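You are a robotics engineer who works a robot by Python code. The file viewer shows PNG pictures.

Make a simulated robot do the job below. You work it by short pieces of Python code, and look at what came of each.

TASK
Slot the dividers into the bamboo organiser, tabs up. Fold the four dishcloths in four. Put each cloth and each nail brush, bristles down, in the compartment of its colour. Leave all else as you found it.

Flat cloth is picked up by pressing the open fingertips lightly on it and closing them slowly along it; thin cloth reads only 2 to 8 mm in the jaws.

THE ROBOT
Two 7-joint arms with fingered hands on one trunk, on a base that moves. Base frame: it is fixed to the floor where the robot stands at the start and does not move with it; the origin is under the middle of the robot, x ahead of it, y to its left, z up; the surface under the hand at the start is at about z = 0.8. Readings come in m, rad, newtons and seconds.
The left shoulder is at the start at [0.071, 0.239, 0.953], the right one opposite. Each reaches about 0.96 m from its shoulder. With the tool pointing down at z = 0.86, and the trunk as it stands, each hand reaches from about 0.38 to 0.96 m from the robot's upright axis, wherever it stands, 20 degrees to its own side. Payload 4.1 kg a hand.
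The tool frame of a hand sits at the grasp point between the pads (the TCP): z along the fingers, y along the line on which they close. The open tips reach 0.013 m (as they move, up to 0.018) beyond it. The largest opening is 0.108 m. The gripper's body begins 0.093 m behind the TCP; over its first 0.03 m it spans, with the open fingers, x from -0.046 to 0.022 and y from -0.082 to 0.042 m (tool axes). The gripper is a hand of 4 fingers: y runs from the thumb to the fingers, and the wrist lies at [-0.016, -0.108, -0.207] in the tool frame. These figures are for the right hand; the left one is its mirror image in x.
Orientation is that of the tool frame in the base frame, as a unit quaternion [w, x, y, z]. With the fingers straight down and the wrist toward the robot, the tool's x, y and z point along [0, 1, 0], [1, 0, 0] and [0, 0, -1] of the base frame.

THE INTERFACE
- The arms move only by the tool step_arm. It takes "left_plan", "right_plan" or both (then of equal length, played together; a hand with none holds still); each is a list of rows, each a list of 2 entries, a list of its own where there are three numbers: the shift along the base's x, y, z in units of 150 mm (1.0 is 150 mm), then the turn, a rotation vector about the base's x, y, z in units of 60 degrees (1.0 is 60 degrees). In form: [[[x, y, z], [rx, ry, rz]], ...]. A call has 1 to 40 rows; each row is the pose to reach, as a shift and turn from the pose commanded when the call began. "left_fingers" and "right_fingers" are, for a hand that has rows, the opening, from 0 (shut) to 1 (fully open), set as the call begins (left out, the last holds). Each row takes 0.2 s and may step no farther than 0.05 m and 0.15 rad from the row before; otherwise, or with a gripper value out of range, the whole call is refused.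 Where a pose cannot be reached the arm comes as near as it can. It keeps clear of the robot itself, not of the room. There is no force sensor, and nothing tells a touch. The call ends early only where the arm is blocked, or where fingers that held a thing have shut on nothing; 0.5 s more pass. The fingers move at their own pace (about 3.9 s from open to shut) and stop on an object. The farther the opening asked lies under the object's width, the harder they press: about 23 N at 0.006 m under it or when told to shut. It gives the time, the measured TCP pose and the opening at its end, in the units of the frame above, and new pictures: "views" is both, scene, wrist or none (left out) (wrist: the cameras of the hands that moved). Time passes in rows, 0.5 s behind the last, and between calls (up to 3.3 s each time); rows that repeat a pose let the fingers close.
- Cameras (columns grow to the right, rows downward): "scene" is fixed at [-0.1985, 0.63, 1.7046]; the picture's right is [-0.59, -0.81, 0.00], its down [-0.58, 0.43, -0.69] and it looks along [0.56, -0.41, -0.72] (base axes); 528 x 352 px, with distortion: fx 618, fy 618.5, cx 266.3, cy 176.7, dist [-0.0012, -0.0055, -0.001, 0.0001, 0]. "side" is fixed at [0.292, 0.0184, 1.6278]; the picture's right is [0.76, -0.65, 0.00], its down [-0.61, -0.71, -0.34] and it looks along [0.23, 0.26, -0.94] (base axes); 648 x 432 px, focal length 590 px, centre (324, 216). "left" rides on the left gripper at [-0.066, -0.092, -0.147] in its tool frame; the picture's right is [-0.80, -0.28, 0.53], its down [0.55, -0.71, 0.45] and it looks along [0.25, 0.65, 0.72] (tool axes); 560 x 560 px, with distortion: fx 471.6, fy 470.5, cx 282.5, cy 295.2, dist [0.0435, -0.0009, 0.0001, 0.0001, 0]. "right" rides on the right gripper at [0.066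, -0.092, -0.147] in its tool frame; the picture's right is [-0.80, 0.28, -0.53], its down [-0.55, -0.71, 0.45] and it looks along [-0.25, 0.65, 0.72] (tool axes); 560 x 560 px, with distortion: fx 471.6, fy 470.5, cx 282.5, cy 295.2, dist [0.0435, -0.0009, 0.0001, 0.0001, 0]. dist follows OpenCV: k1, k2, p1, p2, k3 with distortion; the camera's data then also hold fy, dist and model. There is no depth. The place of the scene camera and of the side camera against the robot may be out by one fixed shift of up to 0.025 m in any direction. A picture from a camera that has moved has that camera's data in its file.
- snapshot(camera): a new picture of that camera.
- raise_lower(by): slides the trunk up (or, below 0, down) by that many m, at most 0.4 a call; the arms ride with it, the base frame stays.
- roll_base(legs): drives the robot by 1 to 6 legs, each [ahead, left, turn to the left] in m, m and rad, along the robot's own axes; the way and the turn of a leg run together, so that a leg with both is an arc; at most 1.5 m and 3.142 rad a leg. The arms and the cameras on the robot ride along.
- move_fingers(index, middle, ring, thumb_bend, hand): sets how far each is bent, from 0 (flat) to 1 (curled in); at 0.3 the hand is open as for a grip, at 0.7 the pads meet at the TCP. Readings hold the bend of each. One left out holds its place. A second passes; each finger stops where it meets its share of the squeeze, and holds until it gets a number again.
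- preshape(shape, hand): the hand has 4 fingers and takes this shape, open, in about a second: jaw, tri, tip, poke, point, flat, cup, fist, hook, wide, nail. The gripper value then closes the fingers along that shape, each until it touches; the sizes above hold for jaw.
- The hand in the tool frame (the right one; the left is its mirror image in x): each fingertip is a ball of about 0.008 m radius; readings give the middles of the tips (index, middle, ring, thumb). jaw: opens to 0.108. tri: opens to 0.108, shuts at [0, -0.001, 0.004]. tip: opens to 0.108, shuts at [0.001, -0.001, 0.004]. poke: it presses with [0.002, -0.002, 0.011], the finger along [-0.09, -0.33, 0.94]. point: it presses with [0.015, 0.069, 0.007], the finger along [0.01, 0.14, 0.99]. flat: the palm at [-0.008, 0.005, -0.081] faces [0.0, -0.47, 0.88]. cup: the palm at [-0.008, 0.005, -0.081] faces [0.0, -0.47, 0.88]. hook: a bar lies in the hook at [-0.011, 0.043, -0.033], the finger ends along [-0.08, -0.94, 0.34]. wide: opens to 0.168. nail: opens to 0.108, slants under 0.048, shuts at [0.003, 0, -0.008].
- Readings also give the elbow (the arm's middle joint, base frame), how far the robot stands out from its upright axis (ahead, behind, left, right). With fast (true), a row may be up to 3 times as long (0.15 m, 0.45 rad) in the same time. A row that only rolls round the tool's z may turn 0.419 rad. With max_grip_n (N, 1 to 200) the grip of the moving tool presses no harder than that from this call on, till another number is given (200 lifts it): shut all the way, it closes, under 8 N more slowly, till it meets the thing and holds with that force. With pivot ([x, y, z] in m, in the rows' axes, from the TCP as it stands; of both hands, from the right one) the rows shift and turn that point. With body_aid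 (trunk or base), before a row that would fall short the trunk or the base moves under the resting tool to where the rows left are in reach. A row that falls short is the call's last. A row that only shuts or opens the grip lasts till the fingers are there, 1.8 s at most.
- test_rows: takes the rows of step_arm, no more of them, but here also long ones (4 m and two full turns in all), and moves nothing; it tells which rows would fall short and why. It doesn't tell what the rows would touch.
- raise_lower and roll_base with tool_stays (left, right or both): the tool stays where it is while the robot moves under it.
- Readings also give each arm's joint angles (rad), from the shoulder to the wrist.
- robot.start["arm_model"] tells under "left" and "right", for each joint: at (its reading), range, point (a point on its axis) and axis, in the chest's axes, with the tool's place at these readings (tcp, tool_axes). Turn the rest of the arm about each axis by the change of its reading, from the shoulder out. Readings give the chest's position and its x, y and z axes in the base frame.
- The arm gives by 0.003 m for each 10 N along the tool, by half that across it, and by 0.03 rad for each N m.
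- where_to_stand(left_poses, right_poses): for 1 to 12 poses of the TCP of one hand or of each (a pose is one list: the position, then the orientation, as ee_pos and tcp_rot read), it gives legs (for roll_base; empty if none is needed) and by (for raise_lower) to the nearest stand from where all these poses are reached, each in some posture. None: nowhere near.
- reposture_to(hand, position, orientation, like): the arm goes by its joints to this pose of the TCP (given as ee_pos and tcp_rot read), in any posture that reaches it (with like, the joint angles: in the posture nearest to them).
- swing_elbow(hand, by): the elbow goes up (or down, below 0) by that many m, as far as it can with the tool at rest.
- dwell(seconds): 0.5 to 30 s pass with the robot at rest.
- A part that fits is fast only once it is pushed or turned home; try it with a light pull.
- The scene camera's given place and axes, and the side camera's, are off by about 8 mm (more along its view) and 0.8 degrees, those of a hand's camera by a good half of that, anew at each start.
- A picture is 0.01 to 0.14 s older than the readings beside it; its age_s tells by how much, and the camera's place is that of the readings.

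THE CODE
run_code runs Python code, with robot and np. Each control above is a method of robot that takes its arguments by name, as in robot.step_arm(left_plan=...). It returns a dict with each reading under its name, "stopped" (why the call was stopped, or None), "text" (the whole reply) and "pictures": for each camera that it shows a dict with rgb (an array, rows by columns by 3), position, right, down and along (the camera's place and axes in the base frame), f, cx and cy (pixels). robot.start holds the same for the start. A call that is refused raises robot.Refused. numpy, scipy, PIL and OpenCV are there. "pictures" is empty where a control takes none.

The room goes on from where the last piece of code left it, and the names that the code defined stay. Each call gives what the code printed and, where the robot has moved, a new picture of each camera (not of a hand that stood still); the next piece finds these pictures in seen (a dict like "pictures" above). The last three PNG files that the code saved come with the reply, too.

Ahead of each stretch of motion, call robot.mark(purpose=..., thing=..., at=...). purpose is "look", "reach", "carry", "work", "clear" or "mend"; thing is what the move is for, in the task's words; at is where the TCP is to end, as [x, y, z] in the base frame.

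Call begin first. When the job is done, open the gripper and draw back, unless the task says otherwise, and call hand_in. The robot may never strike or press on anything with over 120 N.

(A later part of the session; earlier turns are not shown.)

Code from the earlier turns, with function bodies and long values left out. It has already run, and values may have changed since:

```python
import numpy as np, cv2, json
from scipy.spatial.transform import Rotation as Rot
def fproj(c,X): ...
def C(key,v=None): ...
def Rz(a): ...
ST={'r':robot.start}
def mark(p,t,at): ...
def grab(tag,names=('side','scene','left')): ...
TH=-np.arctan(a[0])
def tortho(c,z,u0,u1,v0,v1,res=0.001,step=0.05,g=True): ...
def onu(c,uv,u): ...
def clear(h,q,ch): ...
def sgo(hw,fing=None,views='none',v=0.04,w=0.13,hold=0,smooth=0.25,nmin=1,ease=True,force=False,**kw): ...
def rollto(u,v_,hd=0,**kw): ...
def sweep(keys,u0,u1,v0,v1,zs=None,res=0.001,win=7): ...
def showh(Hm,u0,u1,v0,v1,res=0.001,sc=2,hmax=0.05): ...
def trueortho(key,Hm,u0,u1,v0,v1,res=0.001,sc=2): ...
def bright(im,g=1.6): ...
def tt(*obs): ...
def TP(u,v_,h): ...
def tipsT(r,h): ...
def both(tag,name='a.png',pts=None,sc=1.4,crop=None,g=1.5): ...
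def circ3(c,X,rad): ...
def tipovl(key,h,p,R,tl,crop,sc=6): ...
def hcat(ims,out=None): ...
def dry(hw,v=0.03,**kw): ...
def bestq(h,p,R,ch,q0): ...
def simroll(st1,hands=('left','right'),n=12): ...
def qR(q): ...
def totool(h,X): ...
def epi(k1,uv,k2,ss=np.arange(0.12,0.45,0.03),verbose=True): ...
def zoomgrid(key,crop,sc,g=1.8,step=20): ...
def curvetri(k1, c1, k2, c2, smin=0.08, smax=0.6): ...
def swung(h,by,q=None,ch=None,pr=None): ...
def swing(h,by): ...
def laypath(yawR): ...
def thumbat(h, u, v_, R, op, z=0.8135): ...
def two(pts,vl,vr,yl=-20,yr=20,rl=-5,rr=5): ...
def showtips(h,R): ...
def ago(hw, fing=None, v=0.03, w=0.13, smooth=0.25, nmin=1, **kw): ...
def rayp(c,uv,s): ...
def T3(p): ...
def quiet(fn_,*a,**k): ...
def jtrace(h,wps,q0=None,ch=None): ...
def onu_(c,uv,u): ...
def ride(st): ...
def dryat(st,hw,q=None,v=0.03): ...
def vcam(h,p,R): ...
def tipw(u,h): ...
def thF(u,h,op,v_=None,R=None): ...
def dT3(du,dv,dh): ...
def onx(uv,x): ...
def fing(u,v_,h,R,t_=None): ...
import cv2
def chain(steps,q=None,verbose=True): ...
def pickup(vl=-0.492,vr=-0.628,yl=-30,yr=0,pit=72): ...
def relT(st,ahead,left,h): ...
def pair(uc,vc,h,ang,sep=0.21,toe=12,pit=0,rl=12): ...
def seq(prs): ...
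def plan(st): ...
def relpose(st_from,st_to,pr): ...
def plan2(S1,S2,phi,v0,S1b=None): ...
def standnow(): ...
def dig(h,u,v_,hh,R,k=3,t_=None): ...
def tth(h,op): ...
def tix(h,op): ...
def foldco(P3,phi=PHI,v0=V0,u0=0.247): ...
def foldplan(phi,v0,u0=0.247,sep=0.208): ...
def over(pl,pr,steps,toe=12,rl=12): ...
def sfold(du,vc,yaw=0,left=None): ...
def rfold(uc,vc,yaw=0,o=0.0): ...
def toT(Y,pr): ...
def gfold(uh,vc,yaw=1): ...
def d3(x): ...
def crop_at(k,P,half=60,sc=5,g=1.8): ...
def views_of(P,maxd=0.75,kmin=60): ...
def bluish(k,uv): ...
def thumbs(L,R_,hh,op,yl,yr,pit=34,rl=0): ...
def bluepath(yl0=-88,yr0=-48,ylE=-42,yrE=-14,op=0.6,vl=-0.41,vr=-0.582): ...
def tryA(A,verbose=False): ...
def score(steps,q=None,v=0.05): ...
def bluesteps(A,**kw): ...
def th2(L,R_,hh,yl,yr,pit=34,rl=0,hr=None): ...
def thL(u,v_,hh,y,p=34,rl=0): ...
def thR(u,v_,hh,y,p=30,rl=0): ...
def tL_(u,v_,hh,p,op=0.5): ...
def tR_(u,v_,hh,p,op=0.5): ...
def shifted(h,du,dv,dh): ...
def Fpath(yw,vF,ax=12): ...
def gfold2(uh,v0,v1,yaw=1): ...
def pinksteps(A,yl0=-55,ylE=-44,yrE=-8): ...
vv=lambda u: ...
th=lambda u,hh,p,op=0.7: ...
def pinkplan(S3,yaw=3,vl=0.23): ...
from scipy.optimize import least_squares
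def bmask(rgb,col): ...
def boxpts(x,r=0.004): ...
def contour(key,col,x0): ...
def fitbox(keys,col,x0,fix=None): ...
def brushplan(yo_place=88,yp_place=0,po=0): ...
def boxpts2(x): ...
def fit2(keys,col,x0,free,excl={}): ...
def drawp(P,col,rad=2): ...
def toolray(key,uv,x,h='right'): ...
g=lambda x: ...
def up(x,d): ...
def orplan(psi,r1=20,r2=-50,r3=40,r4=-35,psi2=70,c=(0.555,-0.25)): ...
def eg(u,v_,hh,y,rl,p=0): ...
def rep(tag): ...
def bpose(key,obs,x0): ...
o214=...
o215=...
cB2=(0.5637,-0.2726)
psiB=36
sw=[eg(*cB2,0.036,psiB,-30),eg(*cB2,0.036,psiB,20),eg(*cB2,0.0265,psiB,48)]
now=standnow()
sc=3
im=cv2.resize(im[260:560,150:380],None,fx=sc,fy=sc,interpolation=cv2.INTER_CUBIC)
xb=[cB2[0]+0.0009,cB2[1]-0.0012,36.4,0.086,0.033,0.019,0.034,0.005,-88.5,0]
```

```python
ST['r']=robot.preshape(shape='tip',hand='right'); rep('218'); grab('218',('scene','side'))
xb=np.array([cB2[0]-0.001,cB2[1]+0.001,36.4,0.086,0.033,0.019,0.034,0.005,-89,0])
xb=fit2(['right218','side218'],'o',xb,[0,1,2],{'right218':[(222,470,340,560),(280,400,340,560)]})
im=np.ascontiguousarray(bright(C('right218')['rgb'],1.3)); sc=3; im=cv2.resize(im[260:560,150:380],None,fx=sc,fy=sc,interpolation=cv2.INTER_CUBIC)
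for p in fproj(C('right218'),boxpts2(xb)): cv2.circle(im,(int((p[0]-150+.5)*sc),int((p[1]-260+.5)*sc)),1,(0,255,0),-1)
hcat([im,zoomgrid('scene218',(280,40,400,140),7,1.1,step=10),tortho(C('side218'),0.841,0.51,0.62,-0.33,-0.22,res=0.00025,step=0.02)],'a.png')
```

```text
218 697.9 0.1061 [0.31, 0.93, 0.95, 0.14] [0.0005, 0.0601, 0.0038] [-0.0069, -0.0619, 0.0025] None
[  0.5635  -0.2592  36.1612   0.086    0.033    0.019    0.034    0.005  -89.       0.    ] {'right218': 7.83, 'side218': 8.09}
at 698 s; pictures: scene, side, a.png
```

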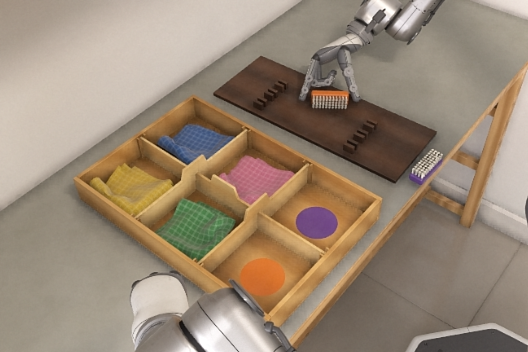

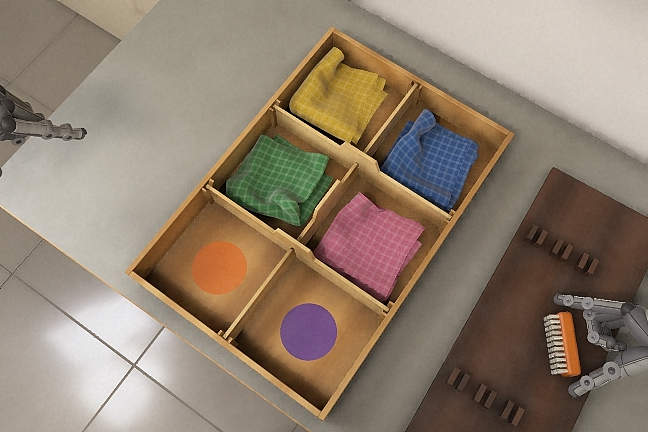

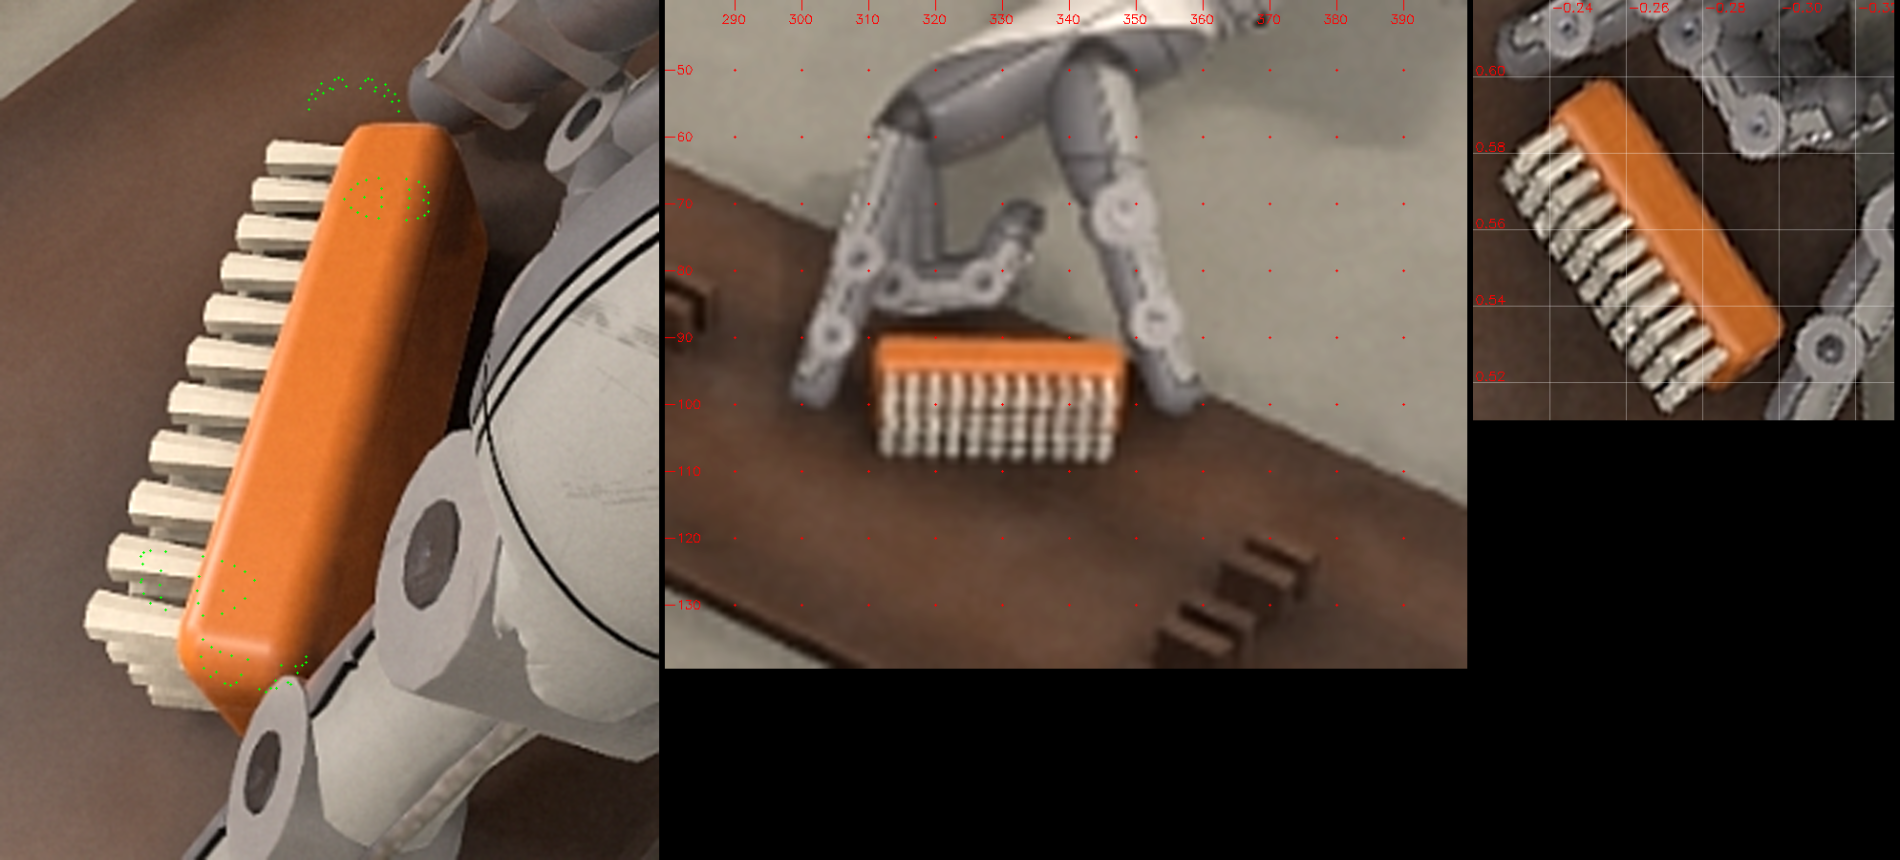

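```python
cB2=(0.5620,-0.2704)
P2=eg(*cB2,0.0268,psiB,48)
mark('mend','orange nail brush',P2[0])
r=sgo({'right':[P2]},fing={'right':0.0},nmin=1,hold=6,ease=False,max_grip_n=6,force=True); rep('219')
print(np.round(tipsT(ST['r'],'right')-[0,0,0.799],4))
grab('219',('scene','side'))
hcat([zoomgrid('right219',(150,260,380,560),3,1.3),zoomgrid('scene219',(280,40,400,140),7,1.1,step=10),zoomgrid('side219',(535,280,645,410),6,1.1,step=10)],'a.png')
```

```text
right err 0.0 jm 0.38 {'table': 0.039, 'rack': -0.011} qend [ 1.23  0.95 -2.15  1.38  0.61  0.63  1.71] elb [ 0.35 -0.56  1.21]
arm-arm 0.345 NOT OK
right pos [ 0.6128 -0.1204  0.8294] err mm [ 0.2 -0.6 -0.3] rot err [-0.003 -0.003  0.005] w 0.0846 bend [0.45, 0.93, 0.95, 0.31] q [1.25, 0.949, -2.189, 1.398, 0.653, 0.632, 1.67] elbow [0.484, -0.452, 1.215]
t 699.7 stopped None
219 699.7 0.0846 [0.45, 0.93, 0.95, 0.31] [0.0004, 0.0401, 0.0042] [-0.0079, -0.0625, 0.002] None
[[ 0.5939 -0.2465  0.0264]
 [ 0.5835 -0.3088  0.0583]
 [ 0.5915 -0.3272  0.0513]
 [ 0.5124 -0.3093  0.0256]]
at 700 s; pictures: scene, right, side, a.png
```

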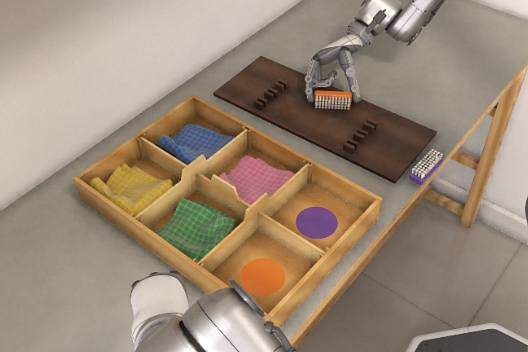

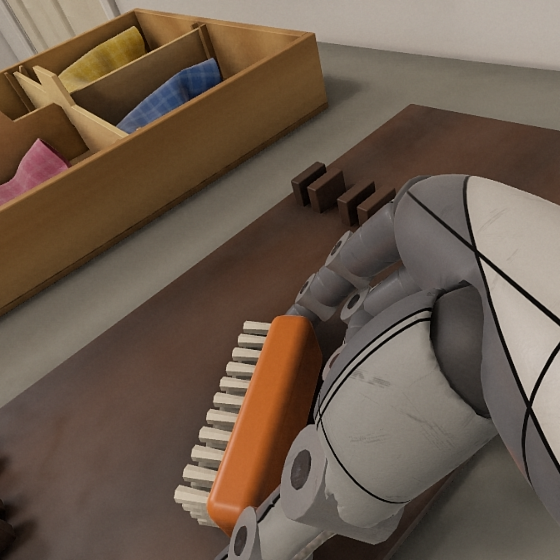

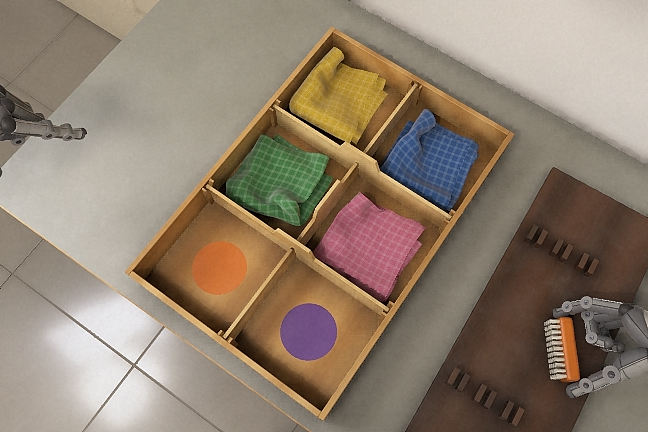

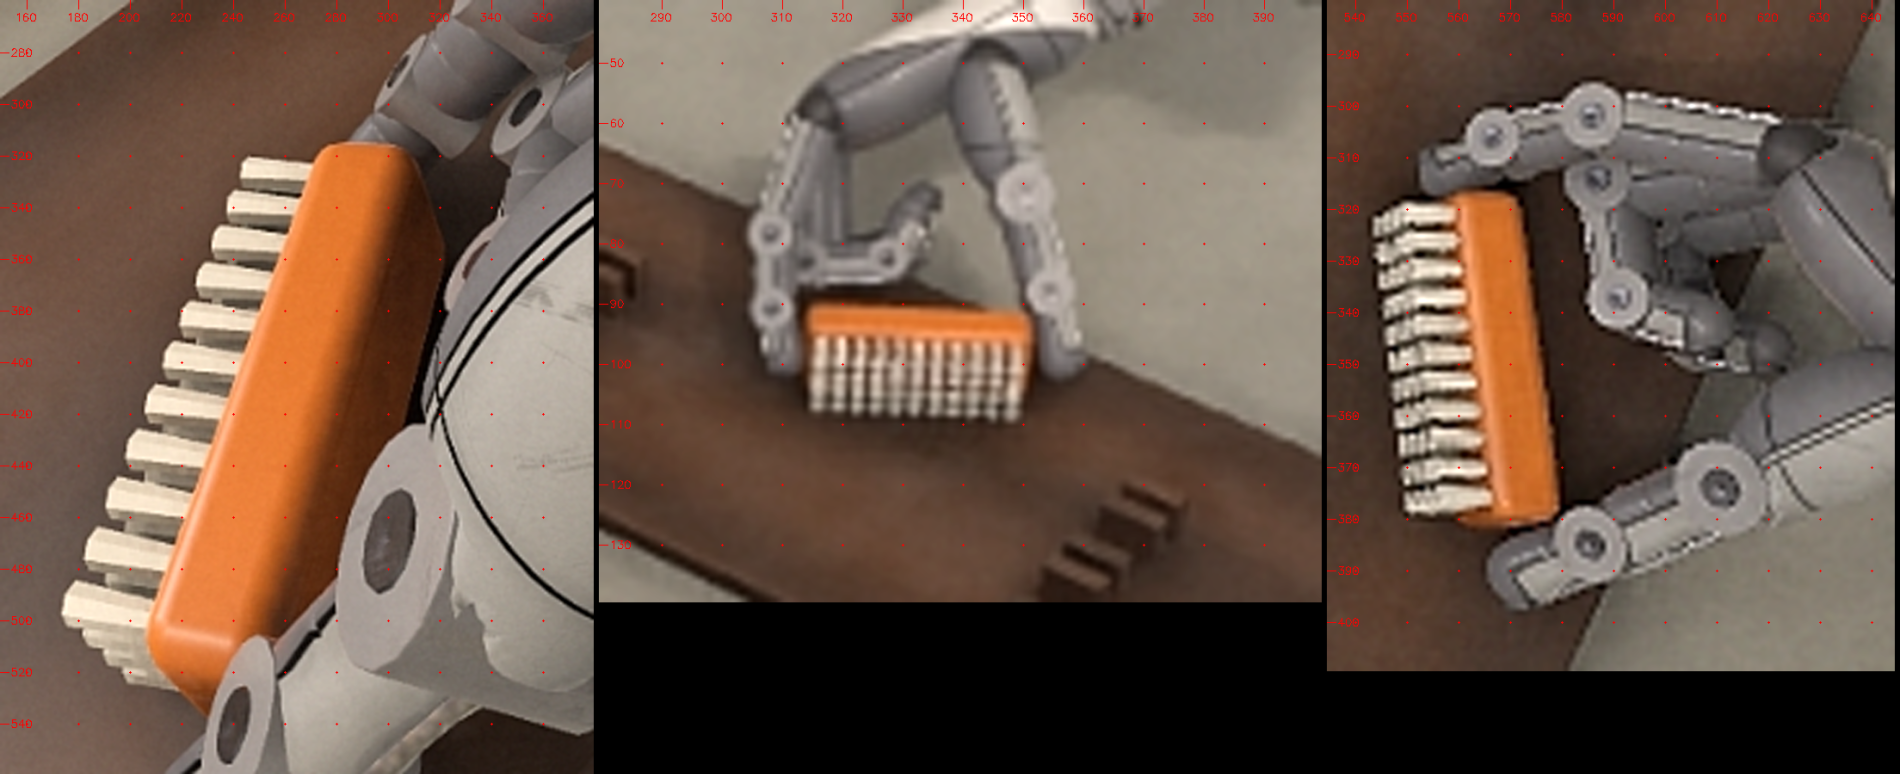

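```python
grab('220',('right','side'))
hcat([tortho(C('side220'),0.841,0.50,0.62,-0.34,-0.22,res=0.00022,step=0.02),zoomgrid('right220',(150,260,380,560),2,1.3)],'a.png')
print(ST['r']['t'])
```

```text
699.7
at 700 s; pictures: a.png
```

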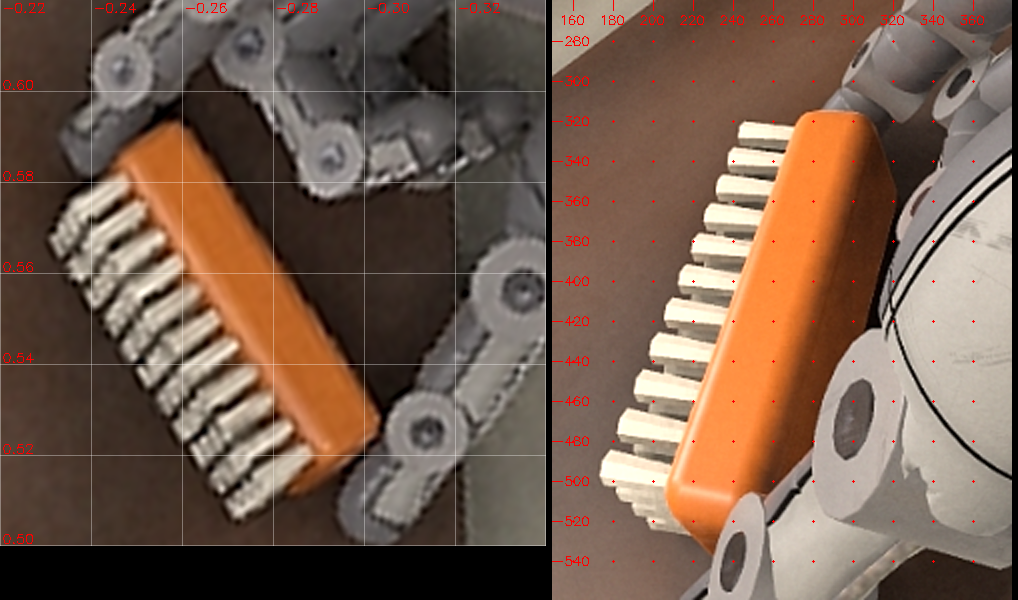

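```python
psiB=34; cB2=(0.5555,-0.2730)
P2=eg(*cB2,0.028,psiB,48)
mark('mend','orange nail brush',P2[0])
r=sgo({'right':[P2]},fing={'right':0.93},nmin=3,hold=1,ease=False,force=True); rep('221')
grab('221',('side',))
print(np.round(tipsT(ST['r'],'right')-[0,0,0.799],4))
hcat([tortho(C('side221'),0.841,0.50,0.62,-0.34,-0.22,res=0.00022,step=0.02),zoomgrid('right221',(150,260,380,560),2,1.3)],'a.png')
```

```text
right err 0.0 jm 0.39 {'table': 0.04, 'rack': -0.01} qend [ 1.22  0.98 -2.13  1.45  0.65  0.57  1.66] elb [ 0.35 -0.57  1.21]
arm-arm 0.345 NOT OK
right pos [ 0.6072 -0.1239  0.8309] err mm [0.2 0.1 0. ] rot err [-0.001  0.003 -0.003] w 0.103 bend [0.32, 0.93, 0.95, 0.31] q [1.232, 0.986, -2.15, 1.461, 0.675, 0.572, 1.646] elbow [0.479, -0.466, 1.217]
t 701.0 stopped None
221 701.0 0.103 [0.32, 0.93, 0.95, 0.31] [0.0002, 0.0575, 0.0046] [-0.0079, -0.0625, 0.002] None
[[ 0.6034 -0.2406  0.0267]
 [ 0.5758 -0.3117  0.0595]
 [ 0.5829 -0.3304  0.0524]
 [ 0.5044 -0.3091  0.0272]]
at 701 s; pictures: scene, right, side, a.png
```

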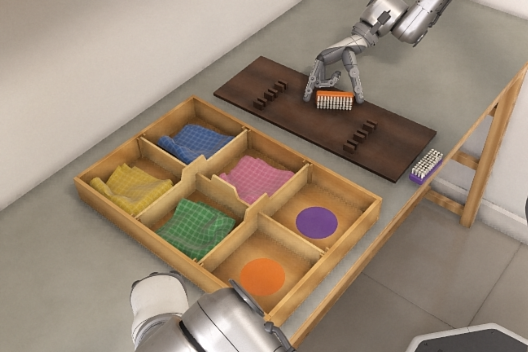

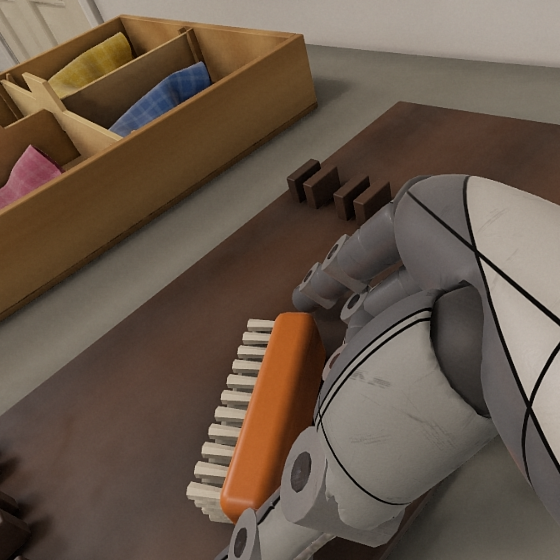

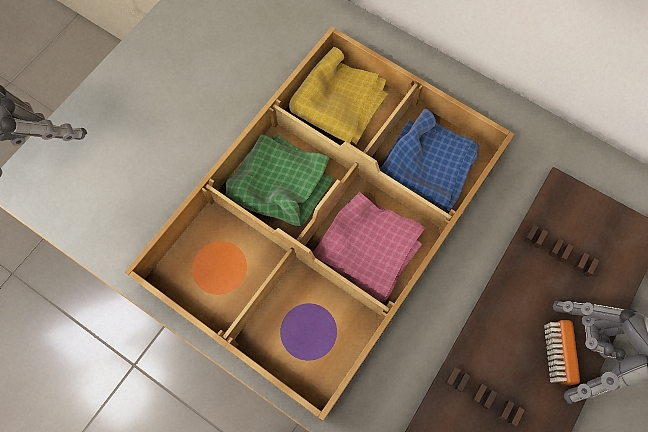

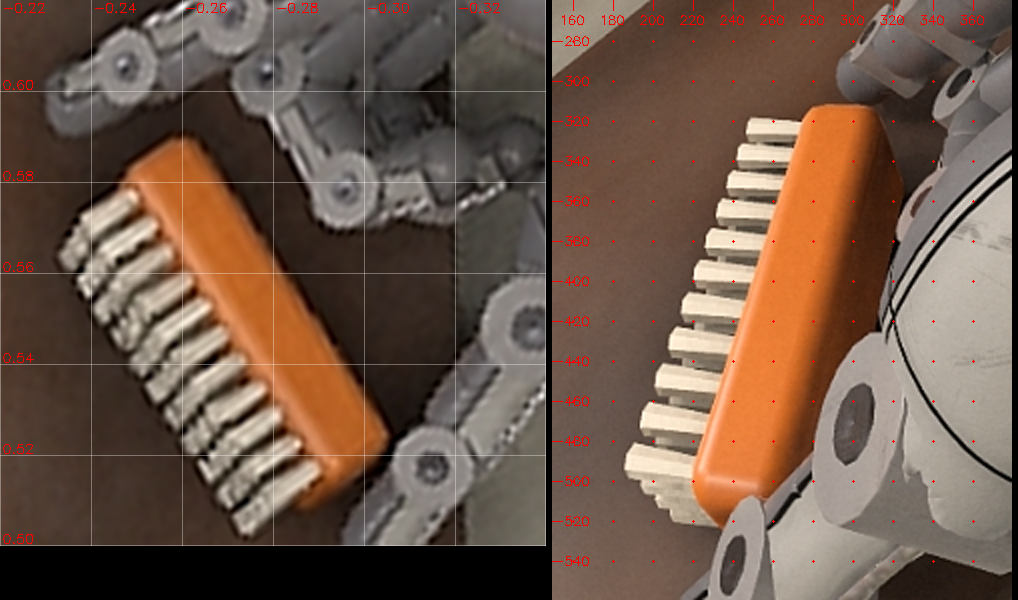

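```python
cB2=(0.5530,-0.2747)
P2=eg(*cB2,0.028,psiB,48)
r=sgo({'right':[P2]},fing={'right':0.84},nmin=2,hold=2,ease=False,force=True); rep('222')
grab('222',('side',))
hcat([tortho(C('side222'),0.841,0.50,0.62,-0.34,-0.22,res=0.00022,step=0.02),zoomgrid('right222',(150,260,380,560),2,1.3)],'a.png')
```

```text
right err 0.0 jm 0.42 {'table': 0.041, 'rack': -0.009} qend [ 1.22  0.99 -2.13  1.45  0.65  0.57  1.66] elb [ 0.34 -0.57  1.21]
arm-arm 0.345 NOT OK
right pos [ 0.6053 -0.1266  0.8305] err mm [ 0.3 -0.3 -0.4] rot err [-0.004  0.004 -0.004] w 0.0991 bend [0.35, 0.97, 0.99, 0.35] q [1.229, 0.993, -2.149, 1.468, 0.674, 0.571, 1.641] elbow [0.478, -0.469, 1.217]
t 702.3 stopped None
222 702.3 0.0991 [0.35, 0.97, 0.99, 0.35] [0.0001, 0.0504, 0.0069] [-0.0059, -0.0526, 0.0032] None
at 702 s; pictures: scene, right, side, a.png
```

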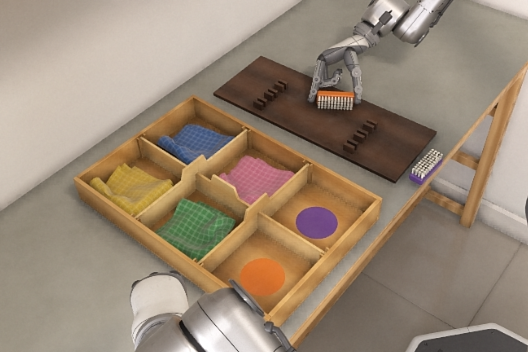

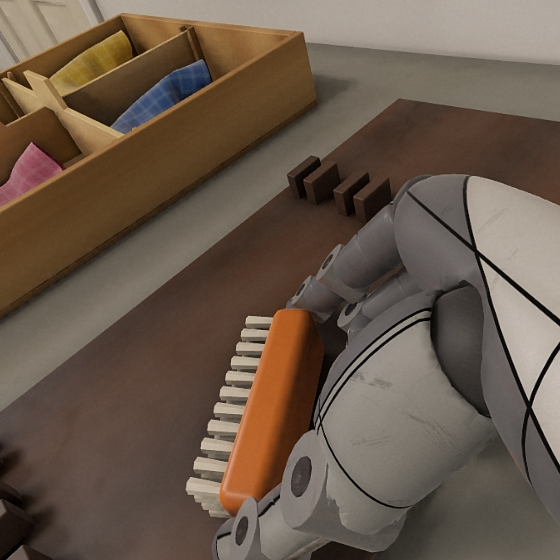

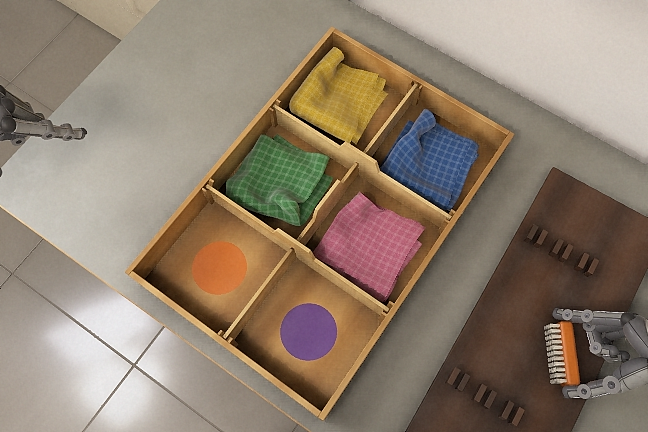

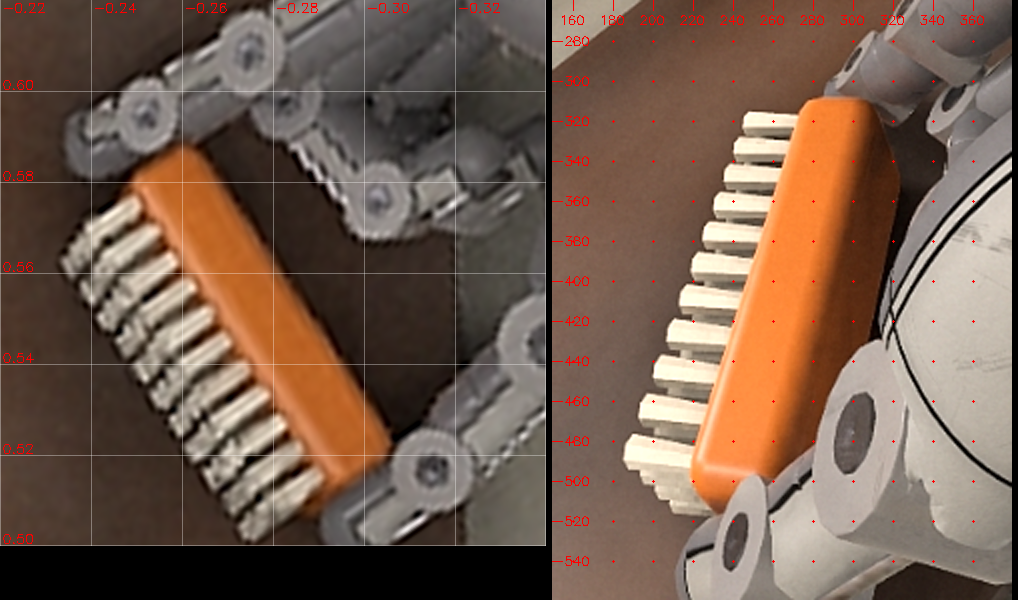

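```python
r=sgo({'right':[P2]},fing={'right':0.0},nmin=2,ease=False,max_grip_n=6,force=True); rep('223')
r=sgo({'right':[shifted('right',0,0,0.006)]},v=0.006,ease=False,force=True); rep('224')
ST['r']=robot.dwell(seconds=1.5); rep('225'); grab('225',('side',))
hcat([zoomgrid('right'+k,(150,260,380,560),2,1.3) for k in ('223','224','225')]+[zoomgrid('side225',(535,280,645,410),4,1.1,step=10)],'a.png')
```

```text
right err 0.0 jm 0.42 {'table': 0.041, 'rack': -0.009} qend [ 1.22  0.99 -2.14  1.46  0.66  0.57  1.65] elb [ 0.35 -0.57  1.21]
arm-arm 0.345 NOT OK
right pos [ 0.6054 -0.1266  0.8305] err mm [ 0.4 -0.3 -0.4] rot err [-0.004  0.004 -0.004] w 0.0991 bend [0.35, 1.0, 1.0, 0.35] q [1.229, 0.993, -2.149, 1.468, 0.674, 0.571, 1.641] elbow [0.478, -0.469, 1.217]
t 703.2 stopped None
223 703.2 0.0991 [0.35, 1.0, 1.0, 0.35] [0.0001, 0.0504, 0.0069] [-0.0059, -0.0526, 0.0032] None
right err 0.0 jm 0.42 {'table': 0.047, 'rack': -0.003} qend [ 1.24  1.   -2.15  1.47  0.66  0.57  1.65] elb [ 0.35 -0.58  1.22]
arm-arm 0.345 NOT OK
right pos [ 0.6056 -0.1267  0.8362] err mm [ 0.6 -0.4 -0.7] rot err [-0.002  0.001 -0.002] w 0.0991 bend [0.35, 1.0, 1.0, 0.35] q [1.239, 1.002, -2.15, 1.48, 0.67, 0.567, 1.648] elbow [0.478, -0.471, 1.221]
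t 703.9 stopped None
224 703.9 0.0991 [0.35, 1.0, 1.0, 0.35] [0.0001, 0.0504, 0.0069] [-0.0059, -0.0526, 0.0032] None
225 705.4 0.0991 [0.35, 1.0, 1.0, 0.35] [0.0001, 0.0504, 0.0069] [-0.0059, -0.0526, 0.0032] None
at 705 s; pictures: scene, right, side, a.png
```

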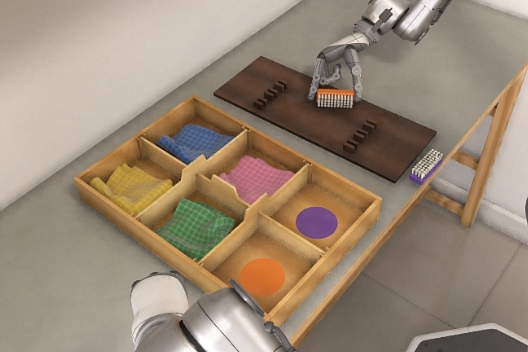

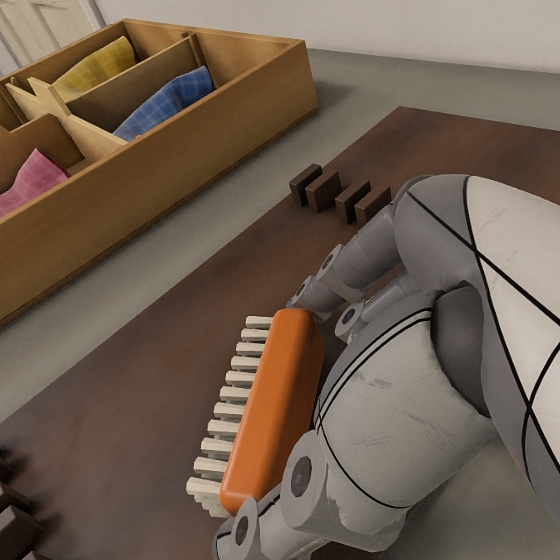

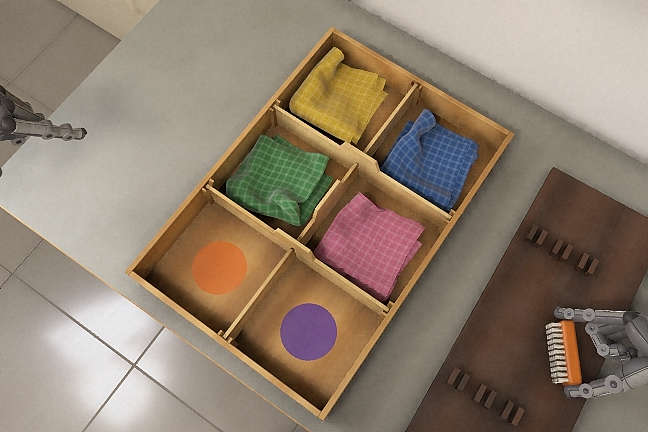

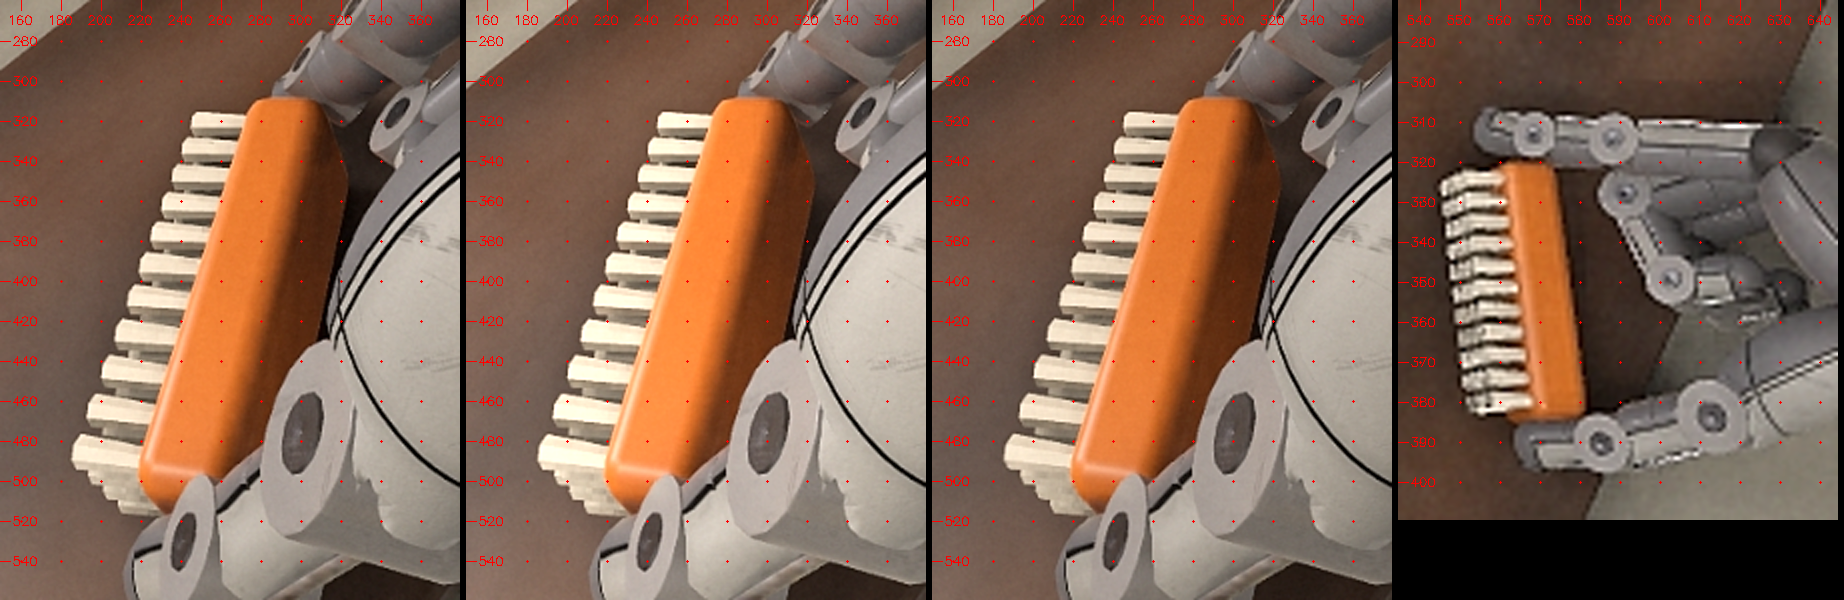

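```python
way=[eg(0.553,-0.27,0.040,36,30),eg(0.55,-0.25,0.041,45,-10),eg(0.545,-0.225,0.041,55,-40)]
mark('carry','orange nail brush',way[-1][0])
r=sgo({'right':way},v=0.015,w=0.13,force=True); rep('226'); grab('226',('side','scene'))
hcat([zoomgrid('right'+k,(150,260,380,560),2,1.3) for k in ('225','226')],'a.png')
```

```text
right err 0.0 jm 0.43 {'table': 0.05, 'org': 0.094, 'rack': 0.0} qend [ 1.2   0.83 -2.01  2.   -0.15 -1.15  1.23] elb [ 0.37 -0.53  1.19]
arm-arm 0.344 NOT OK
right pos [ 0.5809 -0.0785  0.8405] err mm [ 0.3 -0.  -0.2] rot err [0.004 0.001 0.   ] w 0.0991 bend [0.35, 1.0, 1.0, 0.35] q [1.204, 0.838, -2.021, 2.0, -0.164, -1.145, 1.243] elbow [0.49, -0.417, 1.188]
t 708.7 stopped None
226 708.7 0.0991 [0.35, 1.0, 1.0, 0.35] [-0.0001, 0.0523, 0.0068] [-0.0063, -0.0495, 0.0041] None
at 709 s; pictures: scene, right, side, a.png
```

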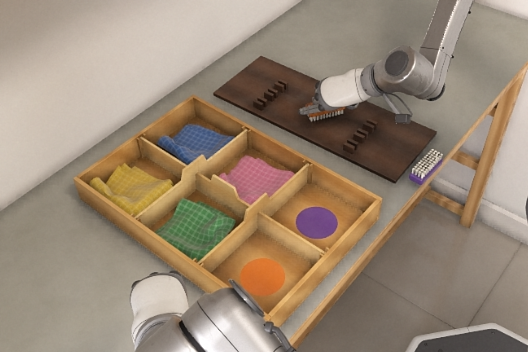

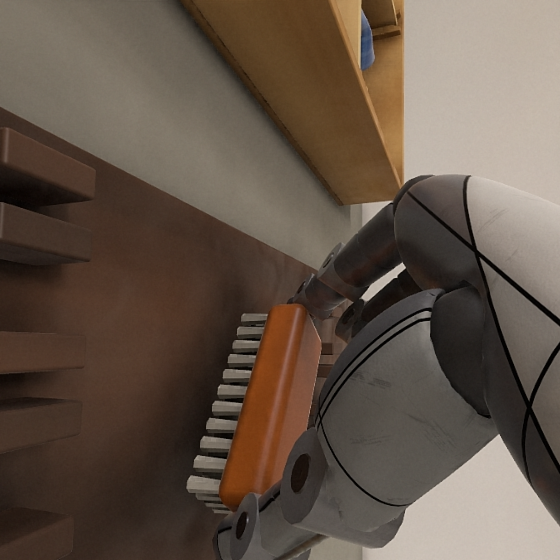

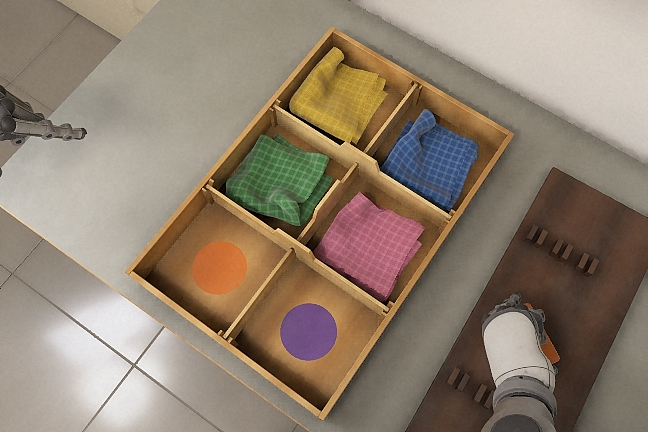

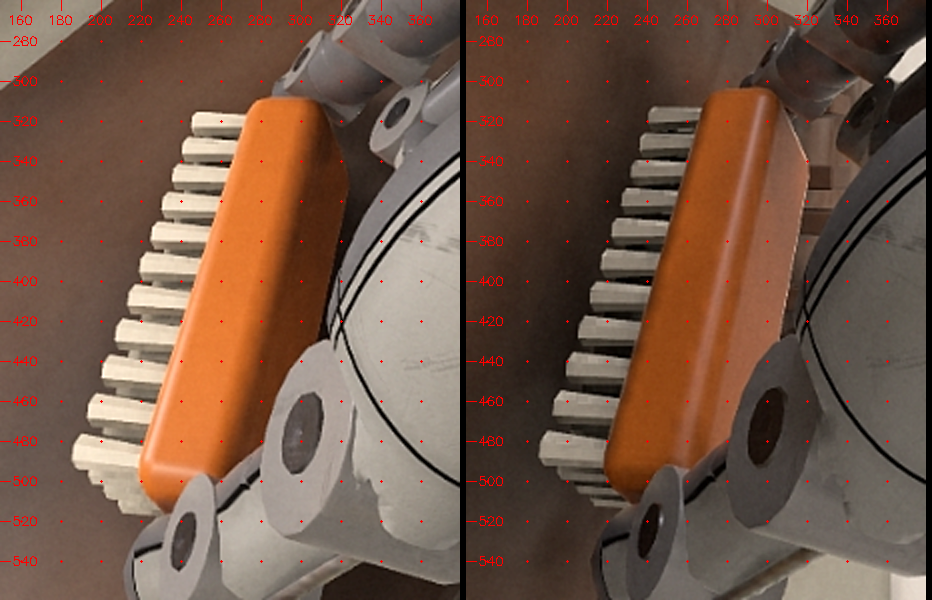

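```python
car=[eg(0.525,-0.19,0.07,62,-40),eg(0.47,-0.13,0.098,72,-40),eg(0.40,0.0,0.10,85,-40),eg(0.388,0.17,0.10,89,-40),eg(0.388,0.187,0.08,89,-40),eg(0.388,0.187,0.036,89,-40)+(0.014,)]
ok,q=dry({'right':car})
mark('carry','orange nail brush',car[-1][0])
r=sgo({'right':car},v=0.02,force=True,smooth=0.2); rep('227'); grab('227',('side','scene','left'))
```

```text
right err 0.0 jm 0.3 {'table': 0.074, 'org': -0.006, 'rack': 0.034} qend [ 1.28 -0.01 -1.92  1.61  0.04 -1.07  0.95] elb [ 0.37 -0.22  1.12]
arm-arm 0.19 NOT OK
right err 0.0 jm 0.3 {'table': 0.074, 'org': -0.006, 'rack': 0.033} qend [ 1.27 -0.01 -1.9   1.61  0.04 -1.08  0.93] elb [ 0.37 -0.22  1.12]
arm-arm 0.188 NOT OK
right pos [0.3241 0.2786 0.8352] err mm [-0.3  0.4 -0.5] rot err [ 0.     0.002 -0.002] w 0.0952 bend [0.35, 1.0, 1.0, 0.38] q [1.328, -0.01, -1.953, 1.627, 0.052, -1.075, 1.012] elbow [0.415, -0.11, 1.135]
t 715.0 stopped None
227 715.0 0.0952 [0.35, 1.0, 1.0, 0.38] [0.0, 0.0502, 0.006] [-0.0064, -0.05, 0.0027] None
at 715 s; pictures: scene, right, side
```

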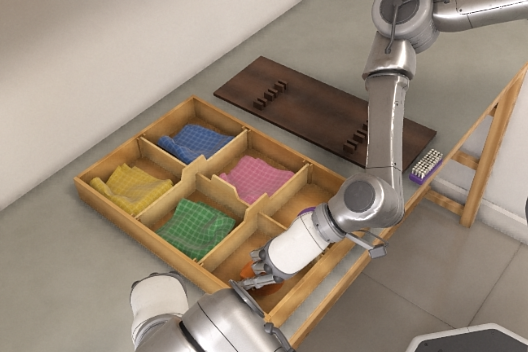

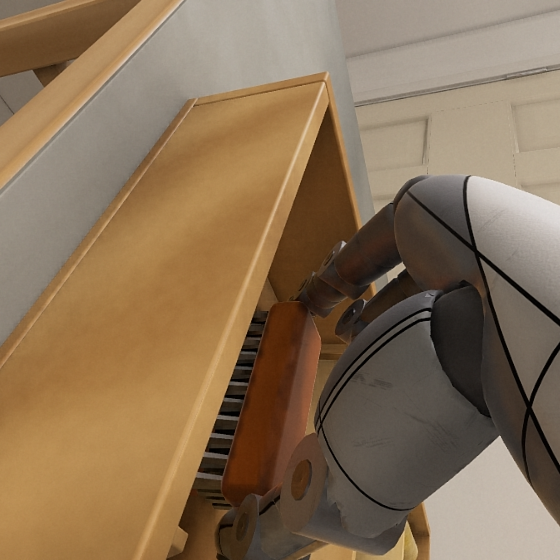

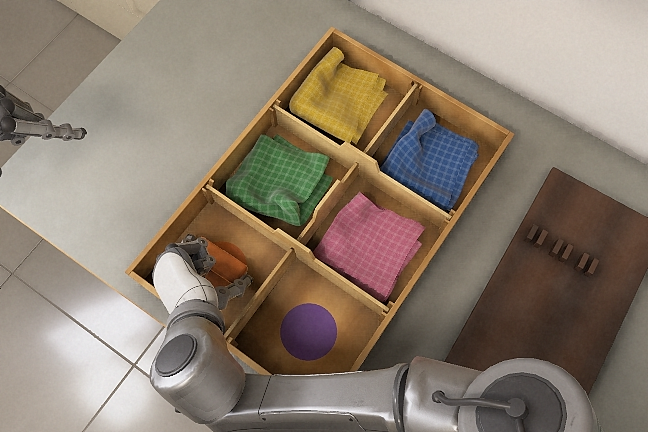

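```python
F=eg(0.388,0.187,0.0285,89,-41)
mark('carry','orange nail brush',F[0])
r=sgo({'right':[F]},v=0.005,ease=False,force=True)
out=[eg(0.375,0.187,0.055,89,-38),eg(0.36,0.18,0.11,89,-25)]
mark('clear','orange nail brush',out[-1][0])
r=sgo({'right':[F]},fing={'right':0.97},nmin=1,force=True); rep('228')
grab('228',('side',))
hcat([zoomgrid('right228',(150,260,380,560),2,1.5),zoomgrid('side228',(130,200,300,340),4,1.1,step=20)],'a.png')
```

```text
right err 0.0 jm 0.38 {'table': 0.065, 'org': -0.015} qend [ 1.31 -0.02 -1.97  1.6   0.03 -1.07  1.01] elb [ 0.37 -0.21  1.13]
arm-arm 0.209 NOT OK
right pos [0.3245 0.2784 0.828 ] err mm [ 0.1  0.2 -0.1] rot err [ 0.001  0.002 -0.001] w 0.0952 bend [0.35, 1.0, 1.0, 0.38] q [1.311, -0.019, -1.967, 1.606, 0.023, -1.079, 1.018] elbow [0.412, -0.11, 1.128]
t 715.9 stopped None
right err 0.0 jm 0.38 {'table': 0.065, 'org': -0.015} qend [ 1.31 -0.02 -1.97  1.6   0.03 -1.07  1.01] elb [ 0.37 -0.21  1.13]
arm-arm 0.211 NOT OK
right pos [0.3247 0.2784 0.8282] err mm [0.3 0.2 0.1] rot err [ 0.001  0.002 -0.001] w 0.1006 bend [0.35, 1.0, 1.0, 0.34] q [1.311, -0.019, -1.965, 1.606, 0.024, -1.079, 1.018] elbow [0.412, -0.11, 1.128]
t 717.2 stopped None
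228 717.2 0.1006 [0.35, 1.0, 1.0, 0.34] [0.0009, 0.0519, 0.0056] [-0.0064, -0.0556, 0.0026] None
at 717 s; pictures: scene, right, side, a.png
```

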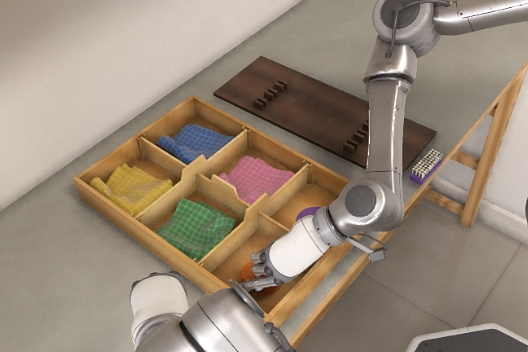

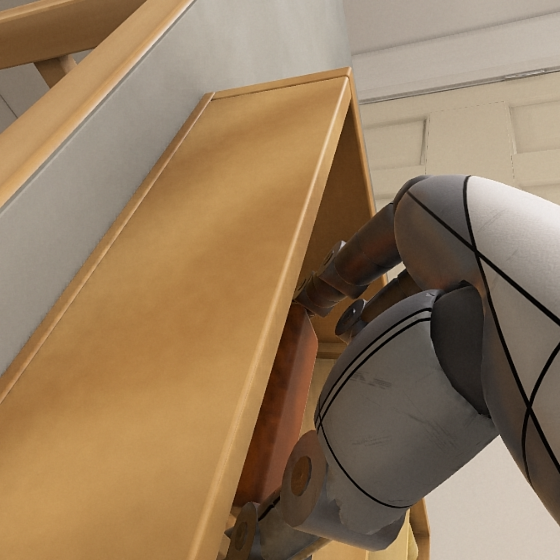

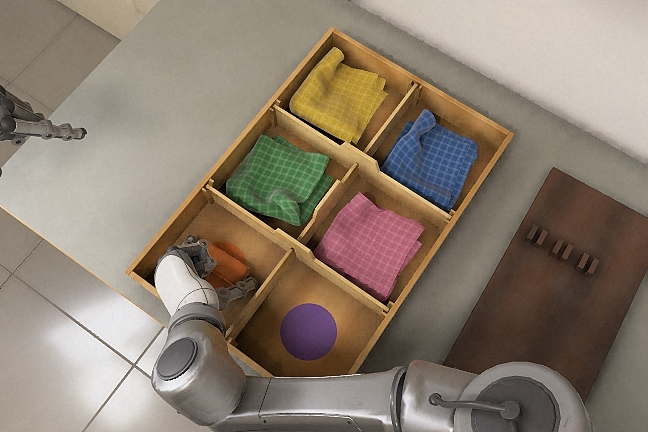

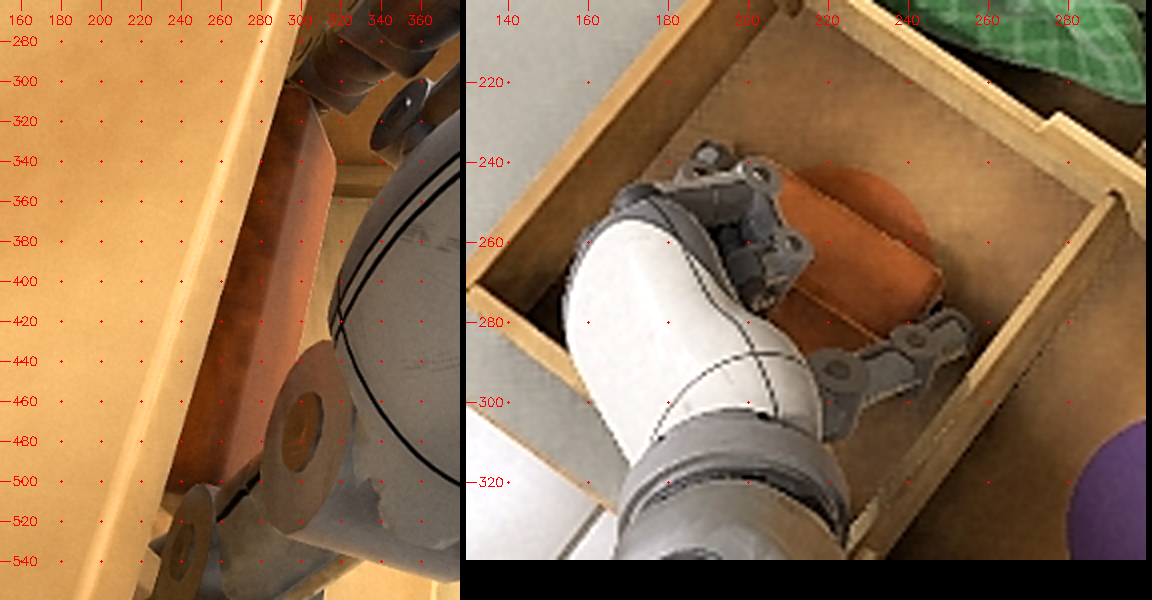

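```python
r=sgo({'right':[F]},fing={'right':1.0},nmin=2,ease=False,force=True); rep('229')
grab('229',('side',))
hcat([zoomgrid('right229',(150,260,380,560),2,1.5),zoomgrid('side229',(130,200,300,340),4,1.1,step=20)],'a.png')
```

```text
right err 0.0 jm 0.38 {'table': 0.065, 'org': -0.015} qend [ 1.3  -0.02 -1.96  1.6   0.03 -1.07  1.01] elb [ 0.37 -0.21  1.13]
arm-arm 0.211 NOT OK
right pos [0.3247 0.2784 0.8282] err mm [0.3 0.2 0.1] rot err [ 0.001  0.002 -0.001] w 0.1053 bend [0.3, 0.93, 0.95, 0.32] q [1.311, -0.019, -1.967, 1.606, 0.024, -1.079, 1.018] elbow [0.412, -0.11, 1.128]
t 719.0 stopped None
229 719.0 0.1053 [0.3, 0.93, 0.95, 0.32] [0.0009, 0.0608, 0.0029] [-0.0067, -0.0618, 0.002] None
at 719 s; pictures: scene, right, side, a.png
```

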